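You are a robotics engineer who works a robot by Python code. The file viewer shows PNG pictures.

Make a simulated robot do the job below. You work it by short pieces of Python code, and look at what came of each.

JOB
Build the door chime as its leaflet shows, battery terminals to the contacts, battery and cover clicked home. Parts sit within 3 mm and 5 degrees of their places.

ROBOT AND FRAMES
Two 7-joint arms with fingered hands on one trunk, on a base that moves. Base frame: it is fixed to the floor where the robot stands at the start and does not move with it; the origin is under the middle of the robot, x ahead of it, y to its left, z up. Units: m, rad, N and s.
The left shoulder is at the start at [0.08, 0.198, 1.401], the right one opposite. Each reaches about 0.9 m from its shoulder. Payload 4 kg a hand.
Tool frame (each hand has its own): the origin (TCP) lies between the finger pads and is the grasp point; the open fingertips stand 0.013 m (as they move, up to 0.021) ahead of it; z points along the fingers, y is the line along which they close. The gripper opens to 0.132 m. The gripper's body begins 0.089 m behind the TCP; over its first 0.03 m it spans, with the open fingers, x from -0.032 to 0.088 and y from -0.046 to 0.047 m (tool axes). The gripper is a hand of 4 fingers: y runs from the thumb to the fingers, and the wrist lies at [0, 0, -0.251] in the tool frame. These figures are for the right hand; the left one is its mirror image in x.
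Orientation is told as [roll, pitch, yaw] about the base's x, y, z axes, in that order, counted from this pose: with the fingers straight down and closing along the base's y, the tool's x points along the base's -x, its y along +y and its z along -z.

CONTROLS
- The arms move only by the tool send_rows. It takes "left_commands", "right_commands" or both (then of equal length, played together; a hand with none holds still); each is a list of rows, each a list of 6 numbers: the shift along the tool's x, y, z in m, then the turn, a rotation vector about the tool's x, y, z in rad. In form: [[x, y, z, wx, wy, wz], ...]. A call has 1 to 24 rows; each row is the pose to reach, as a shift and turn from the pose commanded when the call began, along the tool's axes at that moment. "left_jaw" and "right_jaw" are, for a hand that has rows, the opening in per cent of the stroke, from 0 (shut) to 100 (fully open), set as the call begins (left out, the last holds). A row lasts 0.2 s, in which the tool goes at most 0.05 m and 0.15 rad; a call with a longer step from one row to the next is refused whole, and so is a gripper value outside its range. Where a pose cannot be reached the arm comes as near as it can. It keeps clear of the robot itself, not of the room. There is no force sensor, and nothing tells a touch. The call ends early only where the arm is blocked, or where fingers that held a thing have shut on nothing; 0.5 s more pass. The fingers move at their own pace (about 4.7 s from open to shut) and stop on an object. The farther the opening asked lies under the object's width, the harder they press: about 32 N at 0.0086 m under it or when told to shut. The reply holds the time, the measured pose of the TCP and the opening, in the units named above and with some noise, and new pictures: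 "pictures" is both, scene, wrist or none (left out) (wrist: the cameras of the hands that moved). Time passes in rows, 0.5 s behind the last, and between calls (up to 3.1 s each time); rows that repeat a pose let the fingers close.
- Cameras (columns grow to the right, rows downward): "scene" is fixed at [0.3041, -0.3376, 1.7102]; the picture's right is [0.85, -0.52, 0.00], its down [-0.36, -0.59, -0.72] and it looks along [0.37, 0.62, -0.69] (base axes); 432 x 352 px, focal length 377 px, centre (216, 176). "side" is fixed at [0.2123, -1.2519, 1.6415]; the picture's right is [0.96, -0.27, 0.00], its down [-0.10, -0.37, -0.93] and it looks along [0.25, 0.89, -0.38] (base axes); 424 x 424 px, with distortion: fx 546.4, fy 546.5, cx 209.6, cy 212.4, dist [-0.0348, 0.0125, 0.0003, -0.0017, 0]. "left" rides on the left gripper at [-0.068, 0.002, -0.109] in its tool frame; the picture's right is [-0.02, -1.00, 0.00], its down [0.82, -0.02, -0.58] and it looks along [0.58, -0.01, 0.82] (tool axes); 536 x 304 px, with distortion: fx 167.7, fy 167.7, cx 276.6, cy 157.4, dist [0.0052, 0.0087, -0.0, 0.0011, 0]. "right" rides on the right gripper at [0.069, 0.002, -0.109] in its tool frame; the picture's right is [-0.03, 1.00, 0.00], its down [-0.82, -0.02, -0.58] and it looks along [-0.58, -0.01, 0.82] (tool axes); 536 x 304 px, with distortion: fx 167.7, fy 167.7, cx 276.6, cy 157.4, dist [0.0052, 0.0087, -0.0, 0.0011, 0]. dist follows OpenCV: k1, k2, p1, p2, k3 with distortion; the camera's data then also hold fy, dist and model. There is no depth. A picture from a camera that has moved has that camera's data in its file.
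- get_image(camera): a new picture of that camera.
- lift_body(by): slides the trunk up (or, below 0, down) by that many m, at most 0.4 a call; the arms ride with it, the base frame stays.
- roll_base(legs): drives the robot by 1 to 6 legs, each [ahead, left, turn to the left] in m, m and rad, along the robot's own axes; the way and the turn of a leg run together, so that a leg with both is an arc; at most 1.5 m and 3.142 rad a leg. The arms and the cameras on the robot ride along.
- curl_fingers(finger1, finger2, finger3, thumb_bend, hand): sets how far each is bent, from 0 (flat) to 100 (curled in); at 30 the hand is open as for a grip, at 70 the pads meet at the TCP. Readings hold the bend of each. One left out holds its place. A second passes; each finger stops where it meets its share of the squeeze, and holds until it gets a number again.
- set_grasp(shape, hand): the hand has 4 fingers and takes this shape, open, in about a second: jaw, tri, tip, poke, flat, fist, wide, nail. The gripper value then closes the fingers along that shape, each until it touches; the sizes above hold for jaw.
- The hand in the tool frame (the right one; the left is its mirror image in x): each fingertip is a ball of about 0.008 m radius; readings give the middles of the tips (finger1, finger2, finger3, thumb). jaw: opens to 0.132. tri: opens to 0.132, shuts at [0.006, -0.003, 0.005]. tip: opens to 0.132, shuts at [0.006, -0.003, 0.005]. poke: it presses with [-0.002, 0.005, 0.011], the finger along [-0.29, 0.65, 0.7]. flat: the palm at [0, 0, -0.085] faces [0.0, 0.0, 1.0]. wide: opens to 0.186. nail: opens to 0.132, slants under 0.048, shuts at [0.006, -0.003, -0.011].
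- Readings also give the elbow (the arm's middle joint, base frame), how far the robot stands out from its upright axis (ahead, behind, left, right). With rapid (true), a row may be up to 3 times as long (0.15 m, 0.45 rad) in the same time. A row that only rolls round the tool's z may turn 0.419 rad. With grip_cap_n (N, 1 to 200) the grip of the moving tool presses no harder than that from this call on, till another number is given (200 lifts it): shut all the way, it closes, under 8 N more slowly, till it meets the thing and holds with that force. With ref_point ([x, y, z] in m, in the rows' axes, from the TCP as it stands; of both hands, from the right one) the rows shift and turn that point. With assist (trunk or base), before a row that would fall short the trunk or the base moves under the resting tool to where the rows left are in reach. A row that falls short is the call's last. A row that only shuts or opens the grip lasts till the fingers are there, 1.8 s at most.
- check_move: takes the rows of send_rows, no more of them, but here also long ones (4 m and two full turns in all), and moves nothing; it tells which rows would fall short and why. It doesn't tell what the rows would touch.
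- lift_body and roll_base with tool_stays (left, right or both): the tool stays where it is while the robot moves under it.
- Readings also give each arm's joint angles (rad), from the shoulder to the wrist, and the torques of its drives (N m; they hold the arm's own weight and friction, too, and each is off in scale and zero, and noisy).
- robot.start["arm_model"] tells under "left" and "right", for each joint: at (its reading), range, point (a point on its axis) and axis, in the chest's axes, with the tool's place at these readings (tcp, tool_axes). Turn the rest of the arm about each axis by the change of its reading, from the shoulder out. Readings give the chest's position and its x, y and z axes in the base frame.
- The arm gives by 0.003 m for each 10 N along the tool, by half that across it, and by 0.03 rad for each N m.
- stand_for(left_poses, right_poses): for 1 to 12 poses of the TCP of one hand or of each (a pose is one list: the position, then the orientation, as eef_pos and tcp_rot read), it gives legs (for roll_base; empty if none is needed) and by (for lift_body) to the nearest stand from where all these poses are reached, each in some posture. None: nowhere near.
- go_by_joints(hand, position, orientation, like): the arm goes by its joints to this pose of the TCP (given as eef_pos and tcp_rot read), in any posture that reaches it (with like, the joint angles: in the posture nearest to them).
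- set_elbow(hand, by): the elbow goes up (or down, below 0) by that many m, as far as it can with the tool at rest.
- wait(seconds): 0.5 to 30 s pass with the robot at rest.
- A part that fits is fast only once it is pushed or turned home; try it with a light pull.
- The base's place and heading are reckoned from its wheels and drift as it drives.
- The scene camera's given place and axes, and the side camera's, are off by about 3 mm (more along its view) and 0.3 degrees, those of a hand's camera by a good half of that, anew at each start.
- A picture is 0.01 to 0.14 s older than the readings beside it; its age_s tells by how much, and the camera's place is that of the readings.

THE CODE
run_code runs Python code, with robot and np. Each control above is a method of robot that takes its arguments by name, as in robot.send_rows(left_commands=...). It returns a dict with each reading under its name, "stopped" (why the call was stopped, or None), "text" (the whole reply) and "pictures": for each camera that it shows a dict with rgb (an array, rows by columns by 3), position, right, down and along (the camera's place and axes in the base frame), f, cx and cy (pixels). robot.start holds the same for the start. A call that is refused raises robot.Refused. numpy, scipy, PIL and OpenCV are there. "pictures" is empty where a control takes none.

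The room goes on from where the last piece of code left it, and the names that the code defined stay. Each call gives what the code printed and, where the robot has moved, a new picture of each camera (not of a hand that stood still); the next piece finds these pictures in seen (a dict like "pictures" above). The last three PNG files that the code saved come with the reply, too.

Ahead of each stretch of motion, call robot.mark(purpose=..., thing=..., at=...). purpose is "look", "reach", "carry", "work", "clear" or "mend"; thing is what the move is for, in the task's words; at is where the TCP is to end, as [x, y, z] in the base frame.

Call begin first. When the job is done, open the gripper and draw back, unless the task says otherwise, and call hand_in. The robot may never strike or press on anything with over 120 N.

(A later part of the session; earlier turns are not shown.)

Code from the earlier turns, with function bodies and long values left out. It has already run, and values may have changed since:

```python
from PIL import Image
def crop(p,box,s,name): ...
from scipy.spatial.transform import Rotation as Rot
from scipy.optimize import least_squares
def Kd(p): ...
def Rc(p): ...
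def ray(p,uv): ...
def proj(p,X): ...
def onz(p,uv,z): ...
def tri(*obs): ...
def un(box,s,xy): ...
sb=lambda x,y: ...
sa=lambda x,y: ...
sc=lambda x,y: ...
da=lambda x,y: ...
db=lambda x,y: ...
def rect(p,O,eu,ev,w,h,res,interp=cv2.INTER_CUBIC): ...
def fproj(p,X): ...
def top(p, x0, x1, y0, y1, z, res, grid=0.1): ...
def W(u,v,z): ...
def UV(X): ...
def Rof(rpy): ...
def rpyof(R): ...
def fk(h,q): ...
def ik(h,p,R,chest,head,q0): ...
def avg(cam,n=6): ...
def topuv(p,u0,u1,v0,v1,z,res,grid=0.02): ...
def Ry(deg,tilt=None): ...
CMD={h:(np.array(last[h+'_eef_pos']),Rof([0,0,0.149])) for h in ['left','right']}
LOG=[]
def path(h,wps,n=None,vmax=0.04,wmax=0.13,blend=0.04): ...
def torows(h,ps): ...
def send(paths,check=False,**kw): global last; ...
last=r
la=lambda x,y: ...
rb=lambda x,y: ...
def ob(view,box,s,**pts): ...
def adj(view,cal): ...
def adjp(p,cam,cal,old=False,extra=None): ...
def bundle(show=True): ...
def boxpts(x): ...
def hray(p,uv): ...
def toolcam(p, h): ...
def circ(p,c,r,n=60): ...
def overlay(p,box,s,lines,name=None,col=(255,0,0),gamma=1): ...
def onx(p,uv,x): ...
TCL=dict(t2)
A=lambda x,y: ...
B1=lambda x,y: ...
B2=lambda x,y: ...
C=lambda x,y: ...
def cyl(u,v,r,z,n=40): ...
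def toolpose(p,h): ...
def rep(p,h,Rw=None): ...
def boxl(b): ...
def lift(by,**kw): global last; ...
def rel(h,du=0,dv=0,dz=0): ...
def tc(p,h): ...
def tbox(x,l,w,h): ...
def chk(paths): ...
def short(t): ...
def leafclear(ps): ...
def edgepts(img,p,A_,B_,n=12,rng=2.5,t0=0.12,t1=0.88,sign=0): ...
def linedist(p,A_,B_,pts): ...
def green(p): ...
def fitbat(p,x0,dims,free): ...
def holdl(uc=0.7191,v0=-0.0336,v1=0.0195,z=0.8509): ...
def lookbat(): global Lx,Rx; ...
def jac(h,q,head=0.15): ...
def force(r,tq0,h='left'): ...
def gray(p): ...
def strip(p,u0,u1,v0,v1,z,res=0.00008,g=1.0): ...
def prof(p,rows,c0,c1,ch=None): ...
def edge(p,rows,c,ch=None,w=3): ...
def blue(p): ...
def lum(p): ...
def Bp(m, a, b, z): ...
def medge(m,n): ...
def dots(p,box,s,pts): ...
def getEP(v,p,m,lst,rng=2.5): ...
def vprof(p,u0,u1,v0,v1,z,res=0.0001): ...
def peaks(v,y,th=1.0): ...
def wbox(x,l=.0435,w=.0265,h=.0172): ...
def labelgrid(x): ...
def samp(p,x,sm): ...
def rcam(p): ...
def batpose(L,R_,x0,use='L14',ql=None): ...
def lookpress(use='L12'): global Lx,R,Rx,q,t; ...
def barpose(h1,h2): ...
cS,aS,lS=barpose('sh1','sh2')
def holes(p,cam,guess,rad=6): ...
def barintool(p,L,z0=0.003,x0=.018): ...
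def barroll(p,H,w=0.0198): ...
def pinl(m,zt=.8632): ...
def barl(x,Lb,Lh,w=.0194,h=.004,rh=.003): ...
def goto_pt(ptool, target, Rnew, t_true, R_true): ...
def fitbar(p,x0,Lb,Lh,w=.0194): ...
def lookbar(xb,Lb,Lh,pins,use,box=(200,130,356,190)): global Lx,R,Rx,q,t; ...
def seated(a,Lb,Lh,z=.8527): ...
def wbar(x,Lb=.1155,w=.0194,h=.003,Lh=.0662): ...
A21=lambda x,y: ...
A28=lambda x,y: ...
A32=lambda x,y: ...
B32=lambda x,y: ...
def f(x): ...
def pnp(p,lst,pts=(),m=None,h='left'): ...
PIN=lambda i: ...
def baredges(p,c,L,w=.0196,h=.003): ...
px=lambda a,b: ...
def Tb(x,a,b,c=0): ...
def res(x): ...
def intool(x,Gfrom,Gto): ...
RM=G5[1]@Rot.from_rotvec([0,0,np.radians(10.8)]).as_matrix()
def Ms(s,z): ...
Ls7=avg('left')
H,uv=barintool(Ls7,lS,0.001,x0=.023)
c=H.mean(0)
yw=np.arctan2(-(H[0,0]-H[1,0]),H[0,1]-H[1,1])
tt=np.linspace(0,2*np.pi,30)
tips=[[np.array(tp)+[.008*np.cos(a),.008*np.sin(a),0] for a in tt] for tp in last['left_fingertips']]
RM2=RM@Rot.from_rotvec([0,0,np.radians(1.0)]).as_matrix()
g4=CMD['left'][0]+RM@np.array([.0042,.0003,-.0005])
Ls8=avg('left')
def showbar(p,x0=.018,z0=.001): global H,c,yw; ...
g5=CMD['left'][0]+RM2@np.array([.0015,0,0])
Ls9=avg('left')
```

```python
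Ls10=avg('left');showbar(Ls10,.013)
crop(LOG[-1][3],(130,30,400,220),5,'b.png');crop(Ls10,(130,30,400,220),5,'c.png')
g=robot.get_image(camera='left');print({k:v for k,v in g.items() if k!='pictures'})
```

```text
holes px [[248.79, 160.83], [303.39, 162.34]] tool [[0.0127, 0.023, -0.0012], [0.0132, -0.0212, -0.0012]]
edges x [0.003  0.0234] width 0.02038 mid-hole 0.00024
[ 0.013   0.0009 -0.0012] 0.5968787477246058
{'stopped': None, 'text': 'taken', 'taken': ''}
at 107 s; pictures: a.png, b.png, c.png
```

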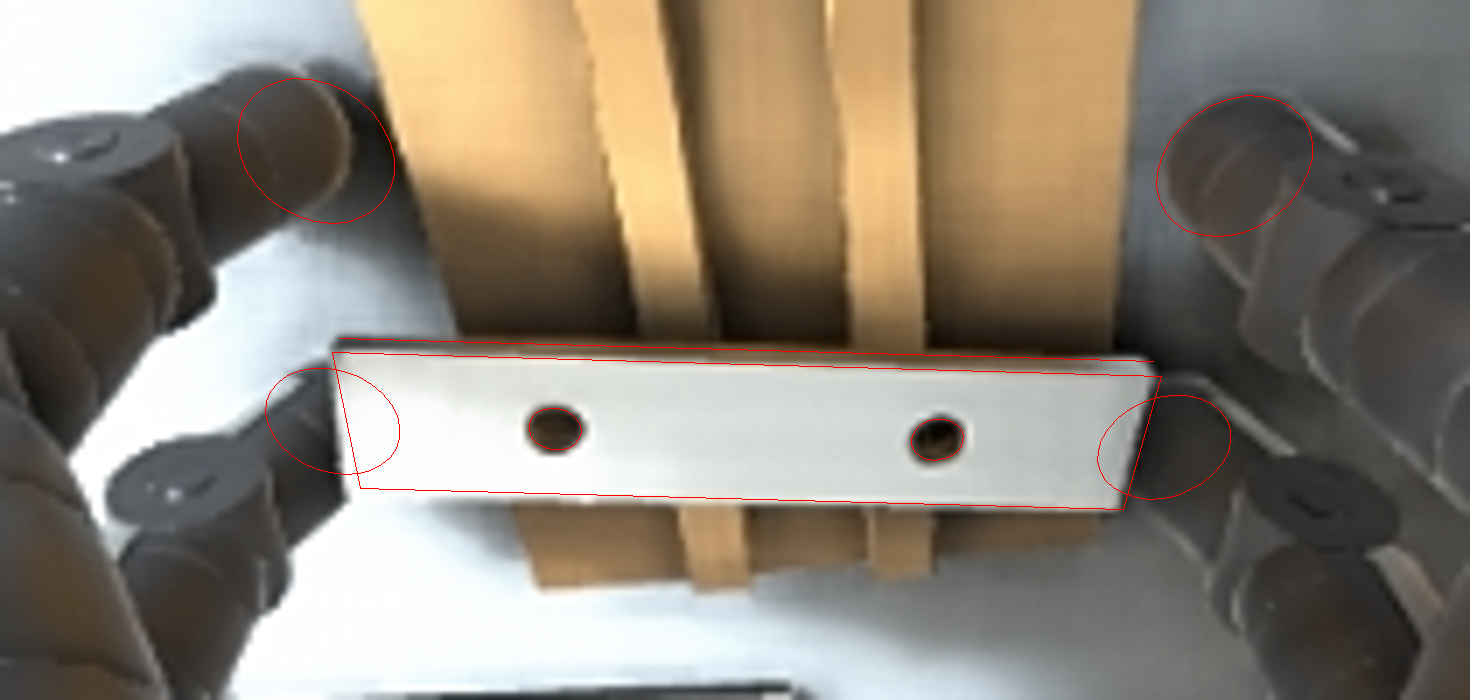

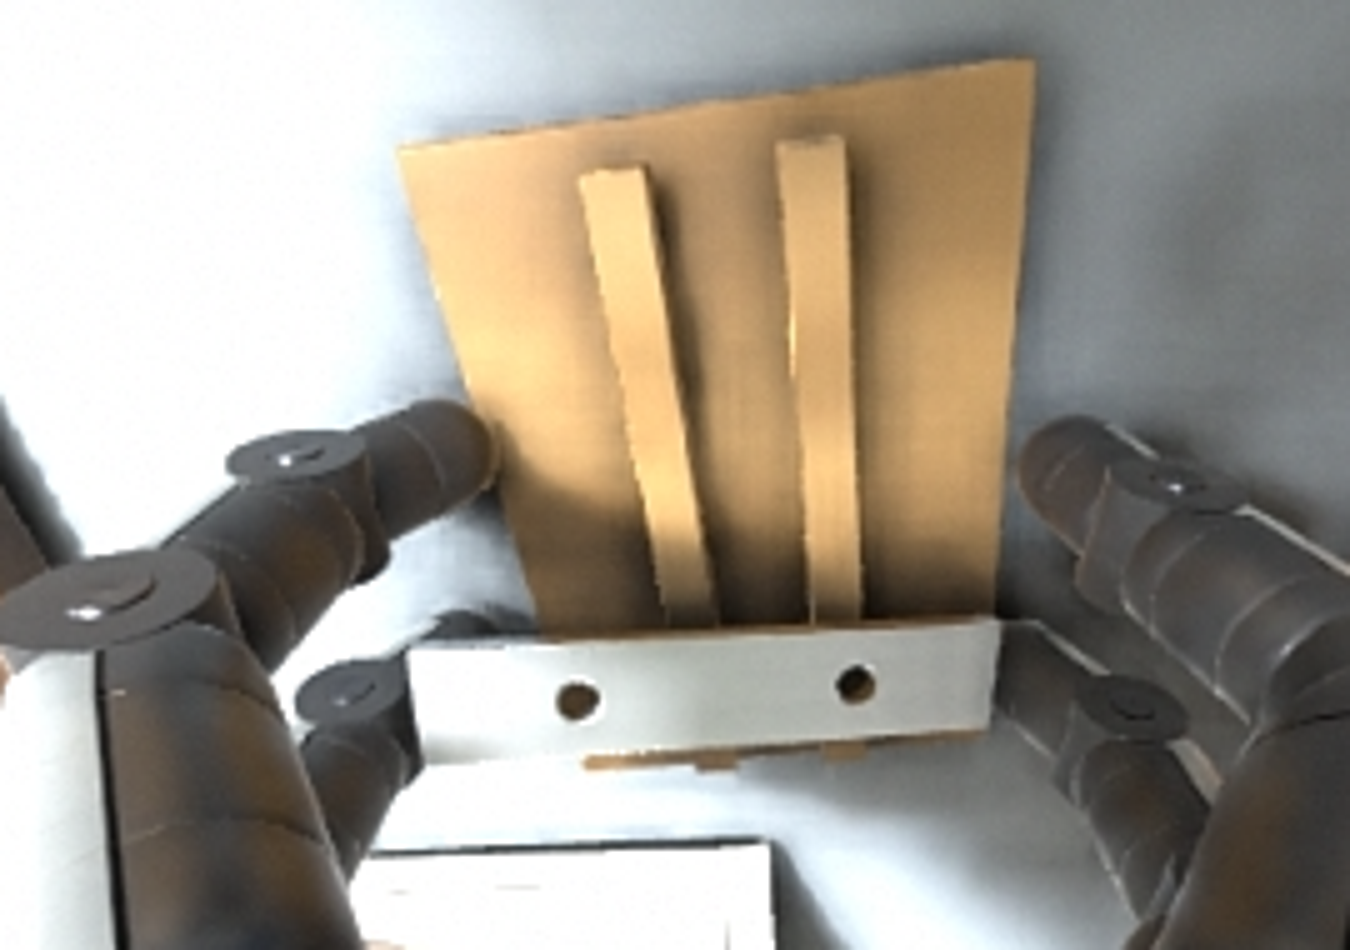

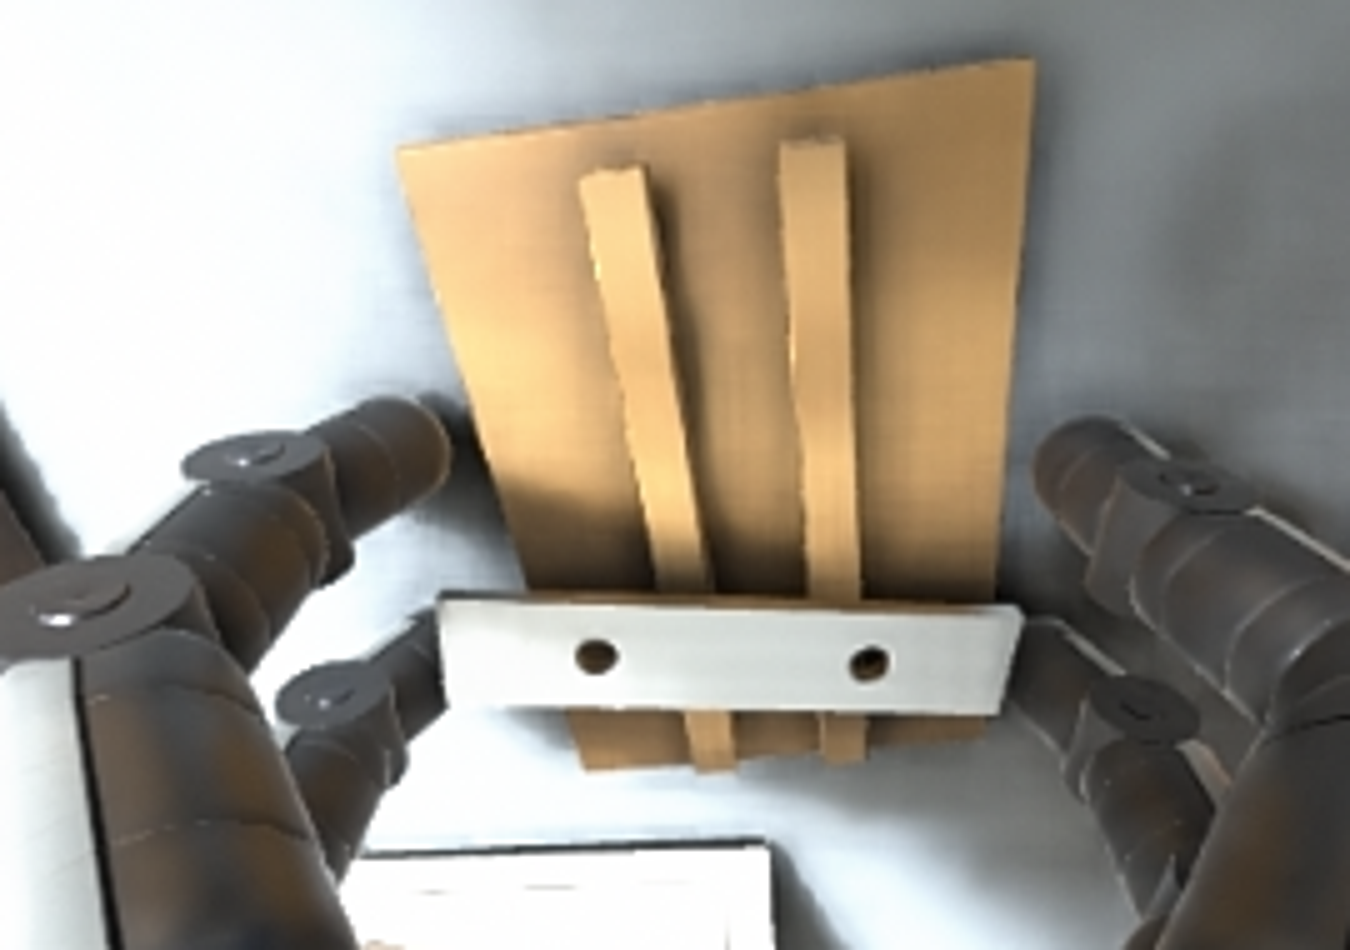

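```python
r=robot.wait(seconds=0.5);last=r
print(r['left_fingertips'],r['left_bend'],r['left_gripper_width'],r['clock'])
ims=[robot.get_image(camera='left')['pictures']['left'] for i in range(4)]
Image.fromarray(np.vstack([np.array(overlay(p,(170,100,380,190),4,[])) for p in ims])).save('b.png')
Ls11=avg('left');showbar(Ls11,.013)
for l in LOG[-22:]:
    if l[0]=='left': print(l[2]['clock'],l[2]['left_gripper_width'],l[2]['left_fingertips'])
```

```text
[[-0.0176, 0.0512, 0.0049], [0.0171, 0.0511, 0.0051], [0.0183, -0.0522, 0.0056], [-0.0179, -0.0513, 0.0054]] [44.0, 44.0, 43.0, 44.0] 0.0876 107.7
holes px [[248.92, 160.69], [303.4, 162.24]] tool [[0.0128, 0.023, -0.0009], [0.0133, -0.0213, -0.0009]]
edges x [0.0031 0.0236] width 0.02046 mid-hole 0.00028
[ 0.0131  0.0008 -0.0009] 0.6584401469171307
71.1 0.0008 [[-0.0176, 0.0076, 0.0059], [0.0173, 0.0066, 0.0055], [0.0181, -0.0086, 0.0048], [-0.0177, -0.0068, 0.0046]]
72.2 0.0004 [[-0.0176, 0.0076, 0.0059], [0.0173, 0.0066, 0.0055], [0.0181, -0.0086, 0.0048], [-0.0177, -0.0068, 0.0046]]
75.0 0.0004 [[-0.0176, 0.0076, 0.0059], [0.0173, 0.0066, 0.0055], [0.0181, -0.0086, 0.0048], [-0.0177, -0.0068, 0.0046]]
75.9 0.0004 [[-0.0176, 0.0076, 0.0059], [0.0173, 0.0066, 0.0055], [0.0181, -0.0086, 0.0048], [-0.0177, -0.0068, 0.0046]]
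77.2 0.0131 [[-0.0183, 0.014, 0.0051], [0.0179, 0.0142, 0.0047], [0.0187, -0.0145, 0.0049], [-0.0183, -0.0141, 0.0055]]
79.4 0.0133 [[-0.0183, 0.014, 0.0051], [0.0178, 0.0154, 0.0051], [0.0187, -0.0145, 0.0049], [-0.0178, -0.0148, 0.0049]]
82.6 0.1315 [[-0.0184, 0.0744, 0.0058], [0.0181, 0.0747, 0.0049], [0.0178, -0.0738, 0.0052], [-0.0184, -0.0736, 0.0049]]
83.3 0.1315 [[-0.0184, 0.0744, 0.0058], [0.0181, 0.0747, 0.0049], [0.0178, -0.0738, 0.0052], [-0.0184, -0.0736, 0.0049]]
85.4 0.1089 [[-0.0185, 0.0619, 0.0048], [0.0177, 0.064, 0.0035], [0.0175, -0.0644, 0.0042], [-0.0186, -0.0618, 0.0059]]
87.0 0.1094 [[-0.0185, 0.0619, 0.0048], [0.0181, 0.0636, 0.005], [0.0175, -0.0638, 0.0048], [-0.0186, -0.0618, 0.0059]]
89.4 0.1094 [[-0.0185, 0.0619, 0.0048], [0.0181, 0.0636, 0.005], [0.0181, -0.0633, 0.0051], [-0.0186, -0.0618, 0.0059]]
90.5 0.1096 [[-0.0185, 0.0619, 0.0048], [0.0181, 0.0636, 0.005], [0.0181, -0.0633, 0.0051], [-0.0186, -0.0618, 0.0059]]
91.7 0.1082 [[-0.017, 0.0634, 0.0048], [0.0181, 0.0636, 0.005], [0.0178, -0.0633, 0.0042], [-0.0186, -0.0618, 0.0059]]
92.8 0.1321 [[-0.0177, 0.0731, 0.0055], [0.0184, 0.0691, 0.0078], [0.0175, -0.0692, 0.0082], [-0.0183, -0.0744, 0.0066]]
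95.3 0.1317 [[-0.0177, 0.0731, 0.0055], [0.0181, 0.0738, 0.0048], [0.0181, -0.0736, 0.005], [-0.0183, -0.0744, 0.0066]]
96.8 0.101 [[-0.0183, 0.0591, 0.0053], [0.0176, 0.0603, 0.0062], [0.0188, -0.0597, 0.0043], [-0.0176, -0.0598, 0.0053]]
98.5 0.0851 [[-0.0183, 0.0528, 0.0049], [0.0186, 0.052, 0.0049], [0.0184, -0.0518, 0.0046], [-0.0182, -0.0497, 0.0046]]
99.4 0.0861 [[-0.0186, 0.0504, 0.005], [0.0182, 0.0502, 0.0043], [0.0174, -0.05, 0.0051], [-0.0182, -0.0497, 0.0046]]
101.4 0.1222 [[-0.0182, 0.0685, 0.0062], [0.0184, 0.068, 0.0054], [0.018, -0.0684, 0.006], [-0.0185, -0.0682, 0.0062]]
104.1 0.0915 [[-0.0181, 0.0536, 0.0054], [0.0178, 0.0537, 0.0047], [0.0176, -0.054, 0.0047], [-0.0178, -0.0527, 0.0053]]
105.5 0.0997 [[-0.0181, 0.058, 0.0056], [0.0179, 0.0583, 0.0048], [0.0176, -0.0583, 0.0048], [-0.0174, -0.0576, 0.0049]]
106.6 0.085 [[-0.018, 0.0464, 0.0047], [0.0171, 0.0511, 0.0051], [0.0181, -0.0504, 0.0044], [-0.018, -0.05, 0.006]]
at 108 s; pictures: scene, side, b.png, a.png
```

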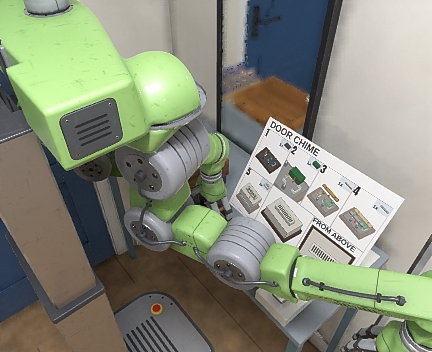

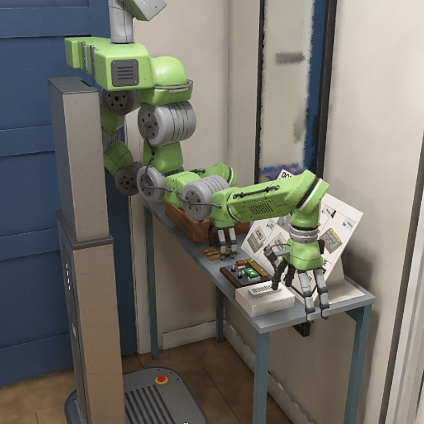

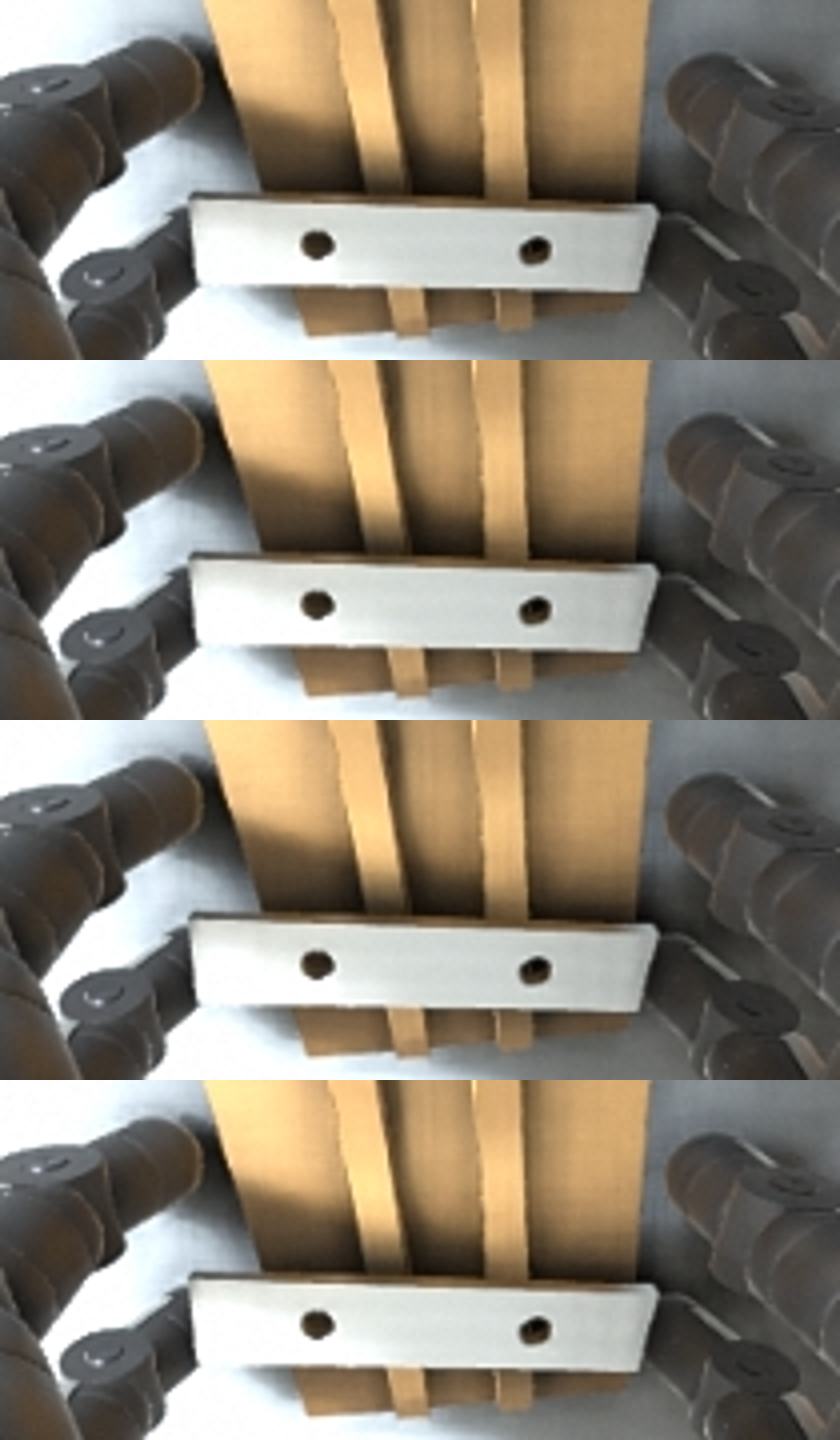

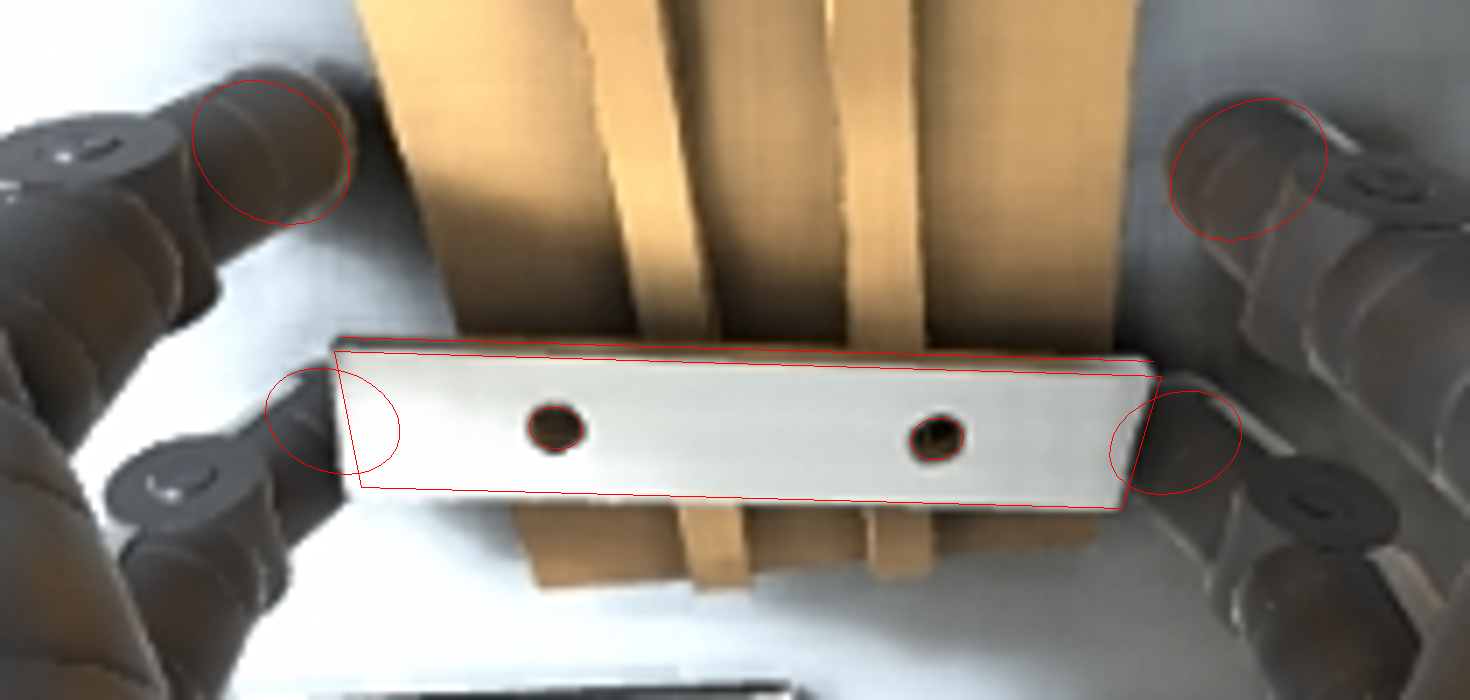

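```python
def fitbar(pts,x0=[.018,0,0,0,0,0],L=.092,Lh=lS):
    ab=[(0,Lh/2),(0,-Lh/2),(-.0097,L/2),(.0097,L/2),(-.0097,-L/2),(.0097,-L/2)]
    s=least_squares(lambda x:np.concatenate([fproj(TCL,Tb(x,*a))[0]-u for a,u in zip(ab,pts) if u is not None]),x0)
    x=s.x;print(x[:3].round(4),'yaw,pitch,roll',np.degrees(Rot.from_rotvec(x[3:]).as_euler('ZXY')).round(1),'ends',Tb(x,0,L/2).round(4),Tb(x,0,-L/2).round(4),'res',np.abs(s.fun).max().round(2));return x
p5=lambda a,b:np.array([130+a/5-.5,30+b/5-.5])
xA=fitbar([p5(577,701),p5(855,684),p5(410,648),p5(424,765),p5(1001,622),p5(990,728)])
xB=fitbar([p5(596,657),p5(869,664),p5(440,602),p5(449,709),p5(1022,617),p5(1002,714)])
i=[k for k,l in enumerate(LOG) if l[2]['clock']==98.5][0]
crop(LOG[i][3],(130,30,400,220),5,'a.png')
i=[k for k,l in enumerate(LOG) if l[2]['clock']==85.4][0]
crop(LOG[i][3],(130,30,400,220),5,'b.png')
S5=avg('side',12);crop(S5,(195,220,255,270),20,'c.png')
print(r['text'])
```

```text
[ 0.0152  0.0031 -0.0066] yaw,pitch,roll [ 0.9 -7.8 15.6] ends [ 0.0145  0.0486 -0.0128] [ 0.0159 -0.0425 -0.0003] res 0.3
[ 0.0132  0.0007 -0.0013] yaw,pitch,roll [ 2.  -2.7  7.7] ends [ 0.0116  0.0466 -0.0035] [ 0.0148 -0.0452  0.0009] res 0.53
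clock: 107.7
left_eef_pos: [0.6855, 0.3168, 0.8348]
left_tcp_rot: [-0.006, -0.001, -3.068]
left_gripper_width: 0.0876
left_shape: tip
left_bend: [44.0, 44.0, 43.0, 44.0]
left_fingertips: [[-0.0176, 0.0512, 0.0049], [0.0171, 0.0511, 0.0051], [0.0183, -0.0522, 0.0056], [-0.0179, -0.0513, 0.0054]]
left_joint angles: [-0.693, -0.579, 1.045, 1.328, 0.806, -2.251, -0.147]
left_joint torques: [-0.06, 5.29, 10.43, 6.64, -0.01, 0.06, 0.04]
left_elbow: [0.422, 0.4742, 1.0574]
right_eef_pos: [0.6837, -0.2915, 1.0012]
right_tcp_rot: [0.0, 0.001, 0.148]
right_gripper_width: 0.1319
right_shape: jaw
right_bend: [30.0, 30.0, 30.0, 30.0]
right_fingertips: [[0.0174, 0.0734, 0.0049], [-0.0173, 0.0741, 0.0053], [-0.0172, -0.0739, 0.0057], [0.0179, -0.074, 0.005]]
right_joint angles: [1.21, -0.168, 1.525, 0.627, 2.056, 2.625, -0.723]
right_joint torques: [-0.34, 13.11, 10.95, 7.35, -0.03, -0.08, 0.15]
right_elbow: [0.538, -0.0327, 1.1666]
trunk travel left (down, up): [-0.739, 0.101]
robot x, y, heading: [0.359, 0.2725, 0.149]
stands out: [0.38, 0.275, 0.337, 0.691]
chest position: [0.3611, 0.2734, 1.3293]
chest axes: [[0.9887, 0.1497, -0.001], [-0.1497, 0.9887, 0.0013], [0.0011, -0.0012, 1.0]]
at 108 s; pictures: a.png, b.png, c.png
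```

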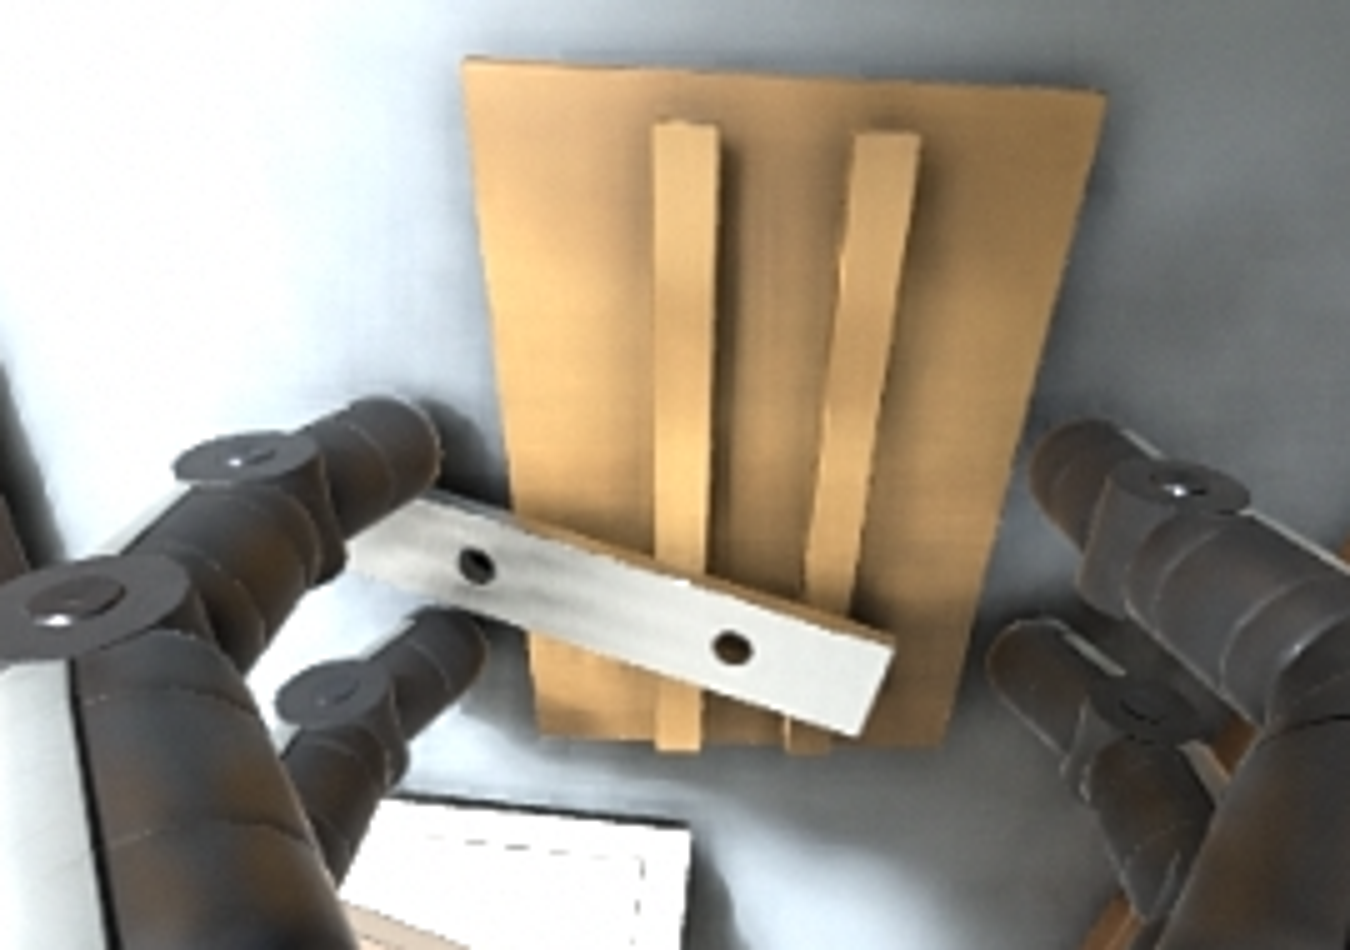

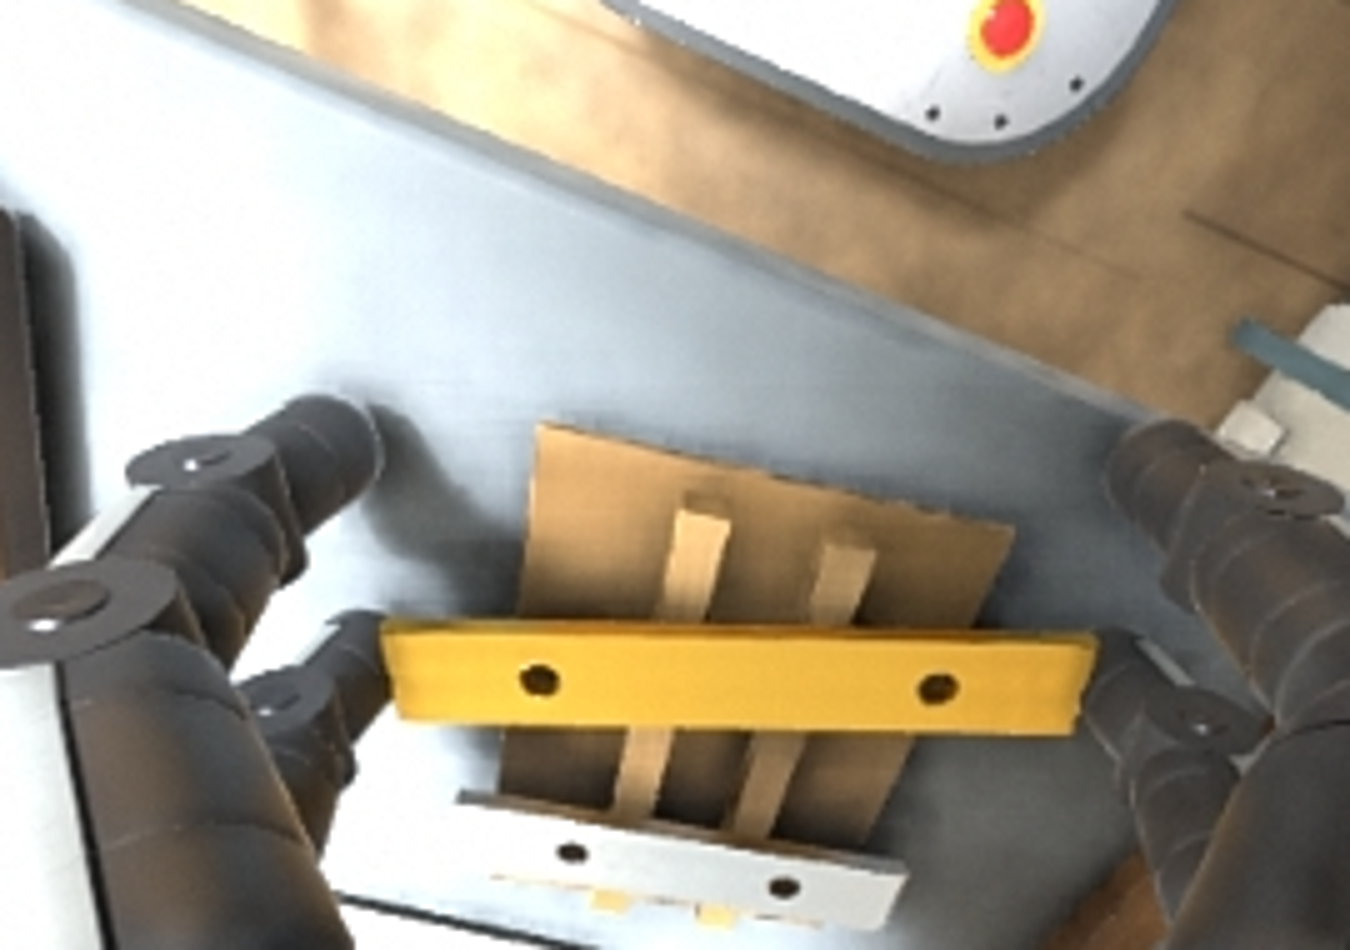

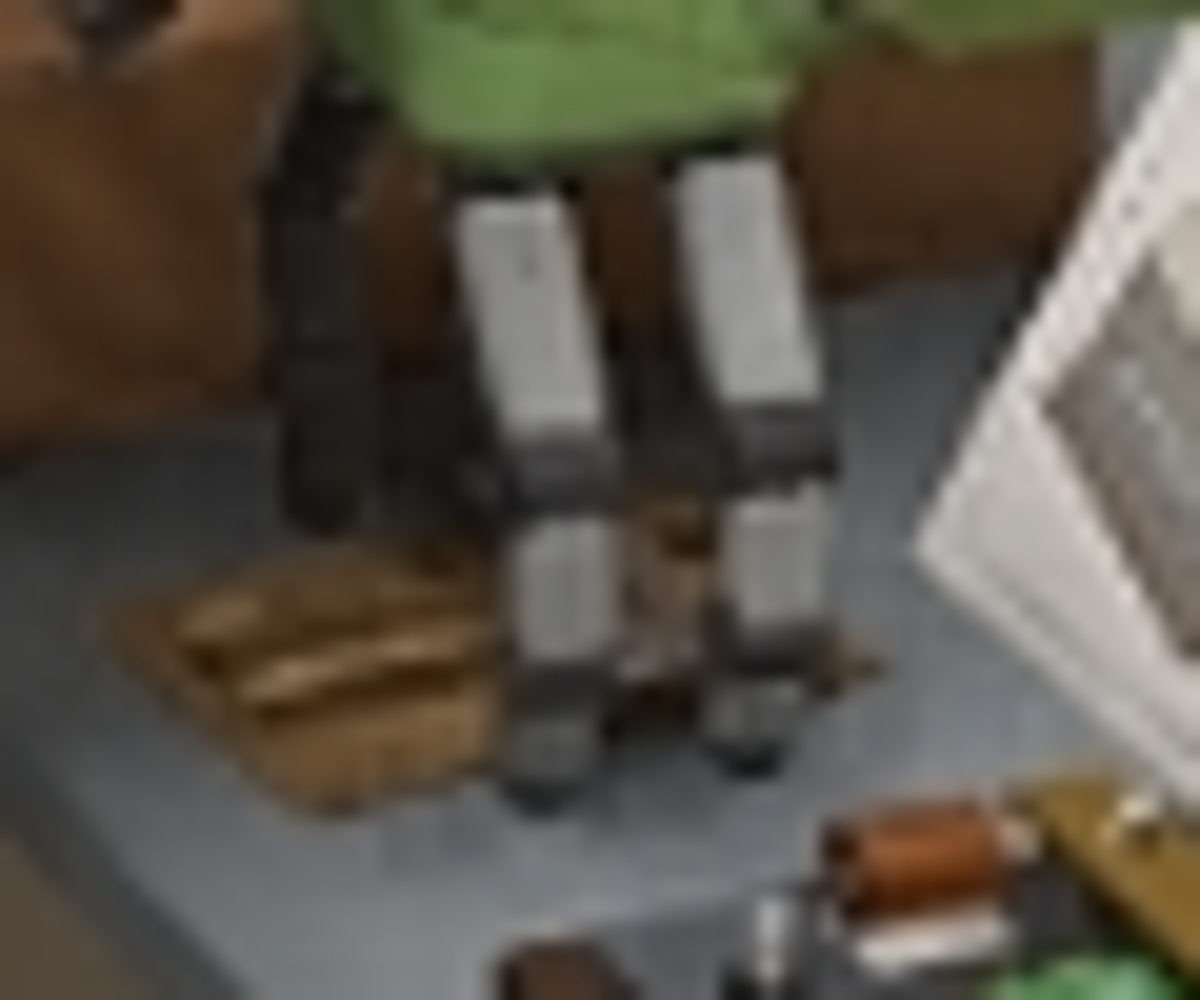

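```python
robot.mark(purpose='carry',thing='steel bar',at=W(.672,.0215,.857).tolist())
r=send({'left':path('left',[(rel('left',0,0,.005),None)],n=2)})
Ls12=avg('left');showbar(Ls12,.013);crop(Ls12,(130,30,400,220),5,'b.png')
```

```text
left cmd [0.7262 0.2132 0.8407] meas [0.7248 0.2125 0.8399] bycam [0.7243 0.2135 0.8401] rot err [0.006 0.001 0.004] w 0.0876
  q [-0.689, -0.586, 1.059, 1.33, 0.817, -2.269, -0.14] tq [-0.5, 5.63, 10.56, 5.96, 0.12, -0.1, 0.09] bend [44.0, 44.0, 43.0, 44.0] 
  tips [[-0.0176, 0.0512, 0.0049], [0.0171, 0.0511, 0.0051], [0.0183, -0.0522, 0.0056], [-0.0179, -0.0513, 0.0054]]
stopped None clock 108.4 chest [0.361, 0.2734, 1.3293]
["left joints allow a turn about the tool's z of: [3.142, -3.316]"]
holes px [[248.53, 157.53], [302.8, 158.84]] tool [[0.0111, 0.0234, 0.0011], [0.0114, -0.0208, 0.0011]]
edges x [0.0002 0.0229] width 0.02275 mid-hole 0.00031
[0.0112 0.0013 0.0011] 0.3279725412123081
at 108 s; pictures: scene, left, side, a.png, b.png
```

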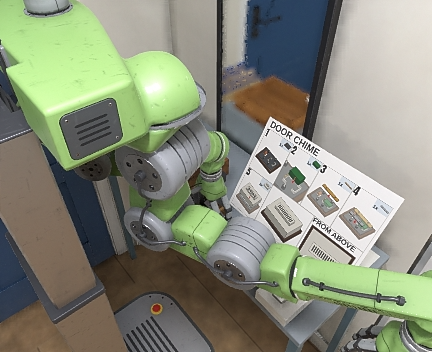

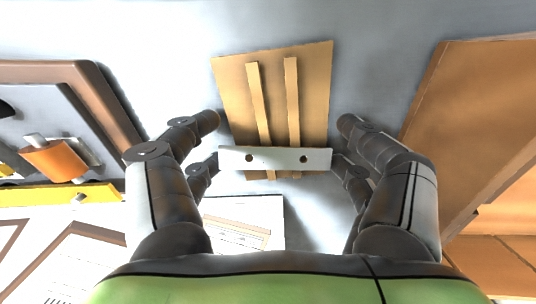

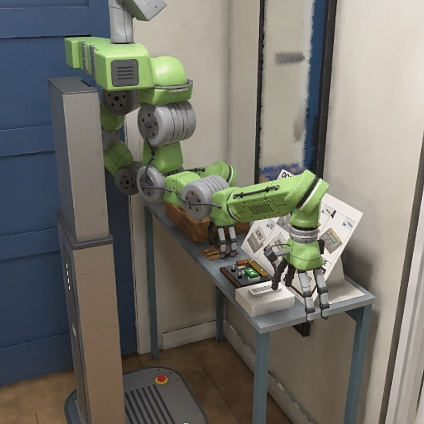

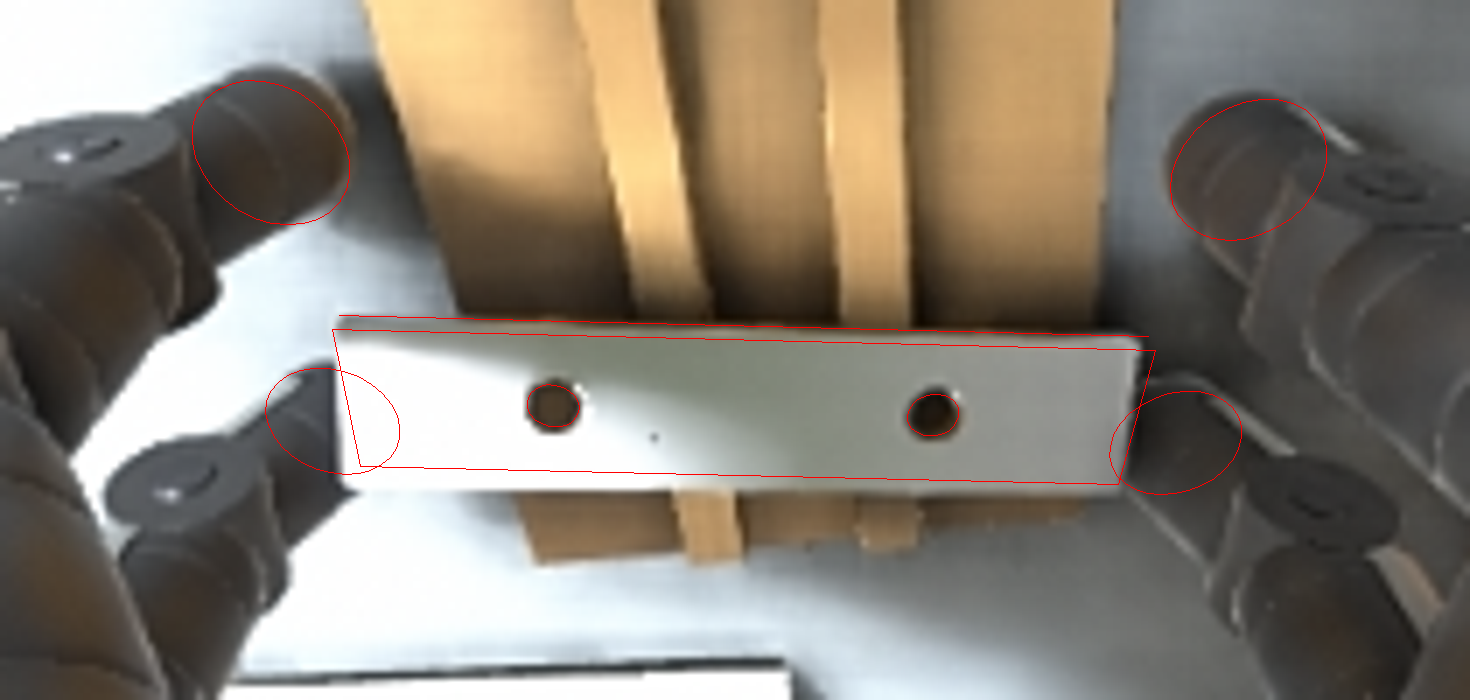

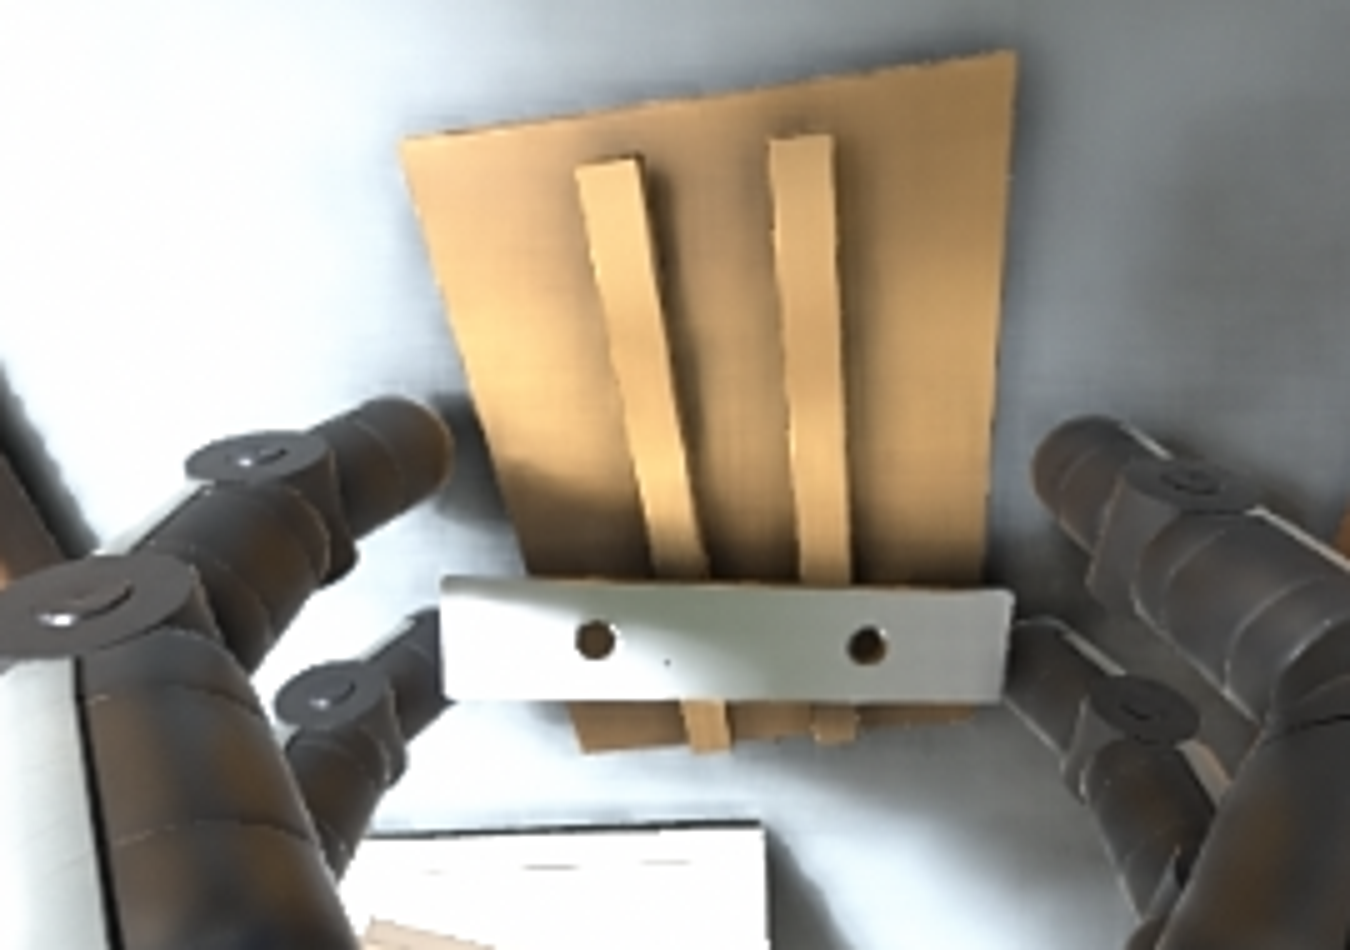

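```python
robot.mark(purpose='mend',thing='steel bar',at=rel('left',-.005,0,-.002).tolist())
r=send({'left':path('left',[(rel('left',0,0,-.0025),None)],n=1)})
r=send({'left':[CMD['left']]},left_jaw=73)
Ls13=avg('left');showbar(Ls13,.012,.003);crop(Ls13,(130,30,400,220),5,'b.png')
```

```text
left cmd [0.7262 0.2132 0.8382] meas [0.7242 0.2125 0.8378] bycam [0.7232 0.213  0.8377] rot err [0.006 0.001 0.004] w 0.0879
  q [-0.691, -0.586, 1.052, 1.332, 0.812, -2.258, -0.143] tq [-0.29, 4.81, 10.4, 6.62, -0.05, -0.01, 0.03] bend [44.0, 44.0, 44.0, 44.0] 
  tips [[-0.0176, 0.0512, 0.0049], [0.0169, 0.0519, 0.006], [0.0182, -0.0509, 0.006], [-0.0179, -0.0513, 0.0054]]
stopped None clock 109.1 chest [0.3611, 0.2734, 1.3293]
["left joints allow a turn about the tool's z of: [3.142, -3.316]"]
left cmd [0.7262 0.2132 0.8382] meas [0.7242 0.2125 0.8381] bycam [0.7232 0.213  0.8379] rot err [0.006 0.001 0.004] w 0.0958
  q [-0.691, -0.586, 1.052, 1.332, 0.812, -2.26, -0.145] tq [0.17, 4.96, 10.34, 6.45, -0.03, -0.01, 0.0] bend [41.0, 41.0, 41.0, 42.0] 
  tips [[-0.0172, 0.0557, 0.005], [0.0183, 0.0574, 0.0045], [0.0178, -0.0553, 0.0064], [-0.0181, -0.056, 0.0062]]
stopped None clock 110.0 chest [0.361, 0.2733, 1.3293]
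["left joints allow a turn about the tool's z of: [3.142, -3.316]"]
holes px [[251.06, 157.12], [304.33, 159.49]] tool [[0.012, 0.0217, 0.003], [0.0133, -0.0226, 0.003]]
edges x [0.0033 0.0222] width 0.01896 mid-hole 9e-05
[ 0.0127 -0.0005  0.003 ] 1.7558486485850626
at 110 s; pictures: scene, left, side, a.png, b.png
```

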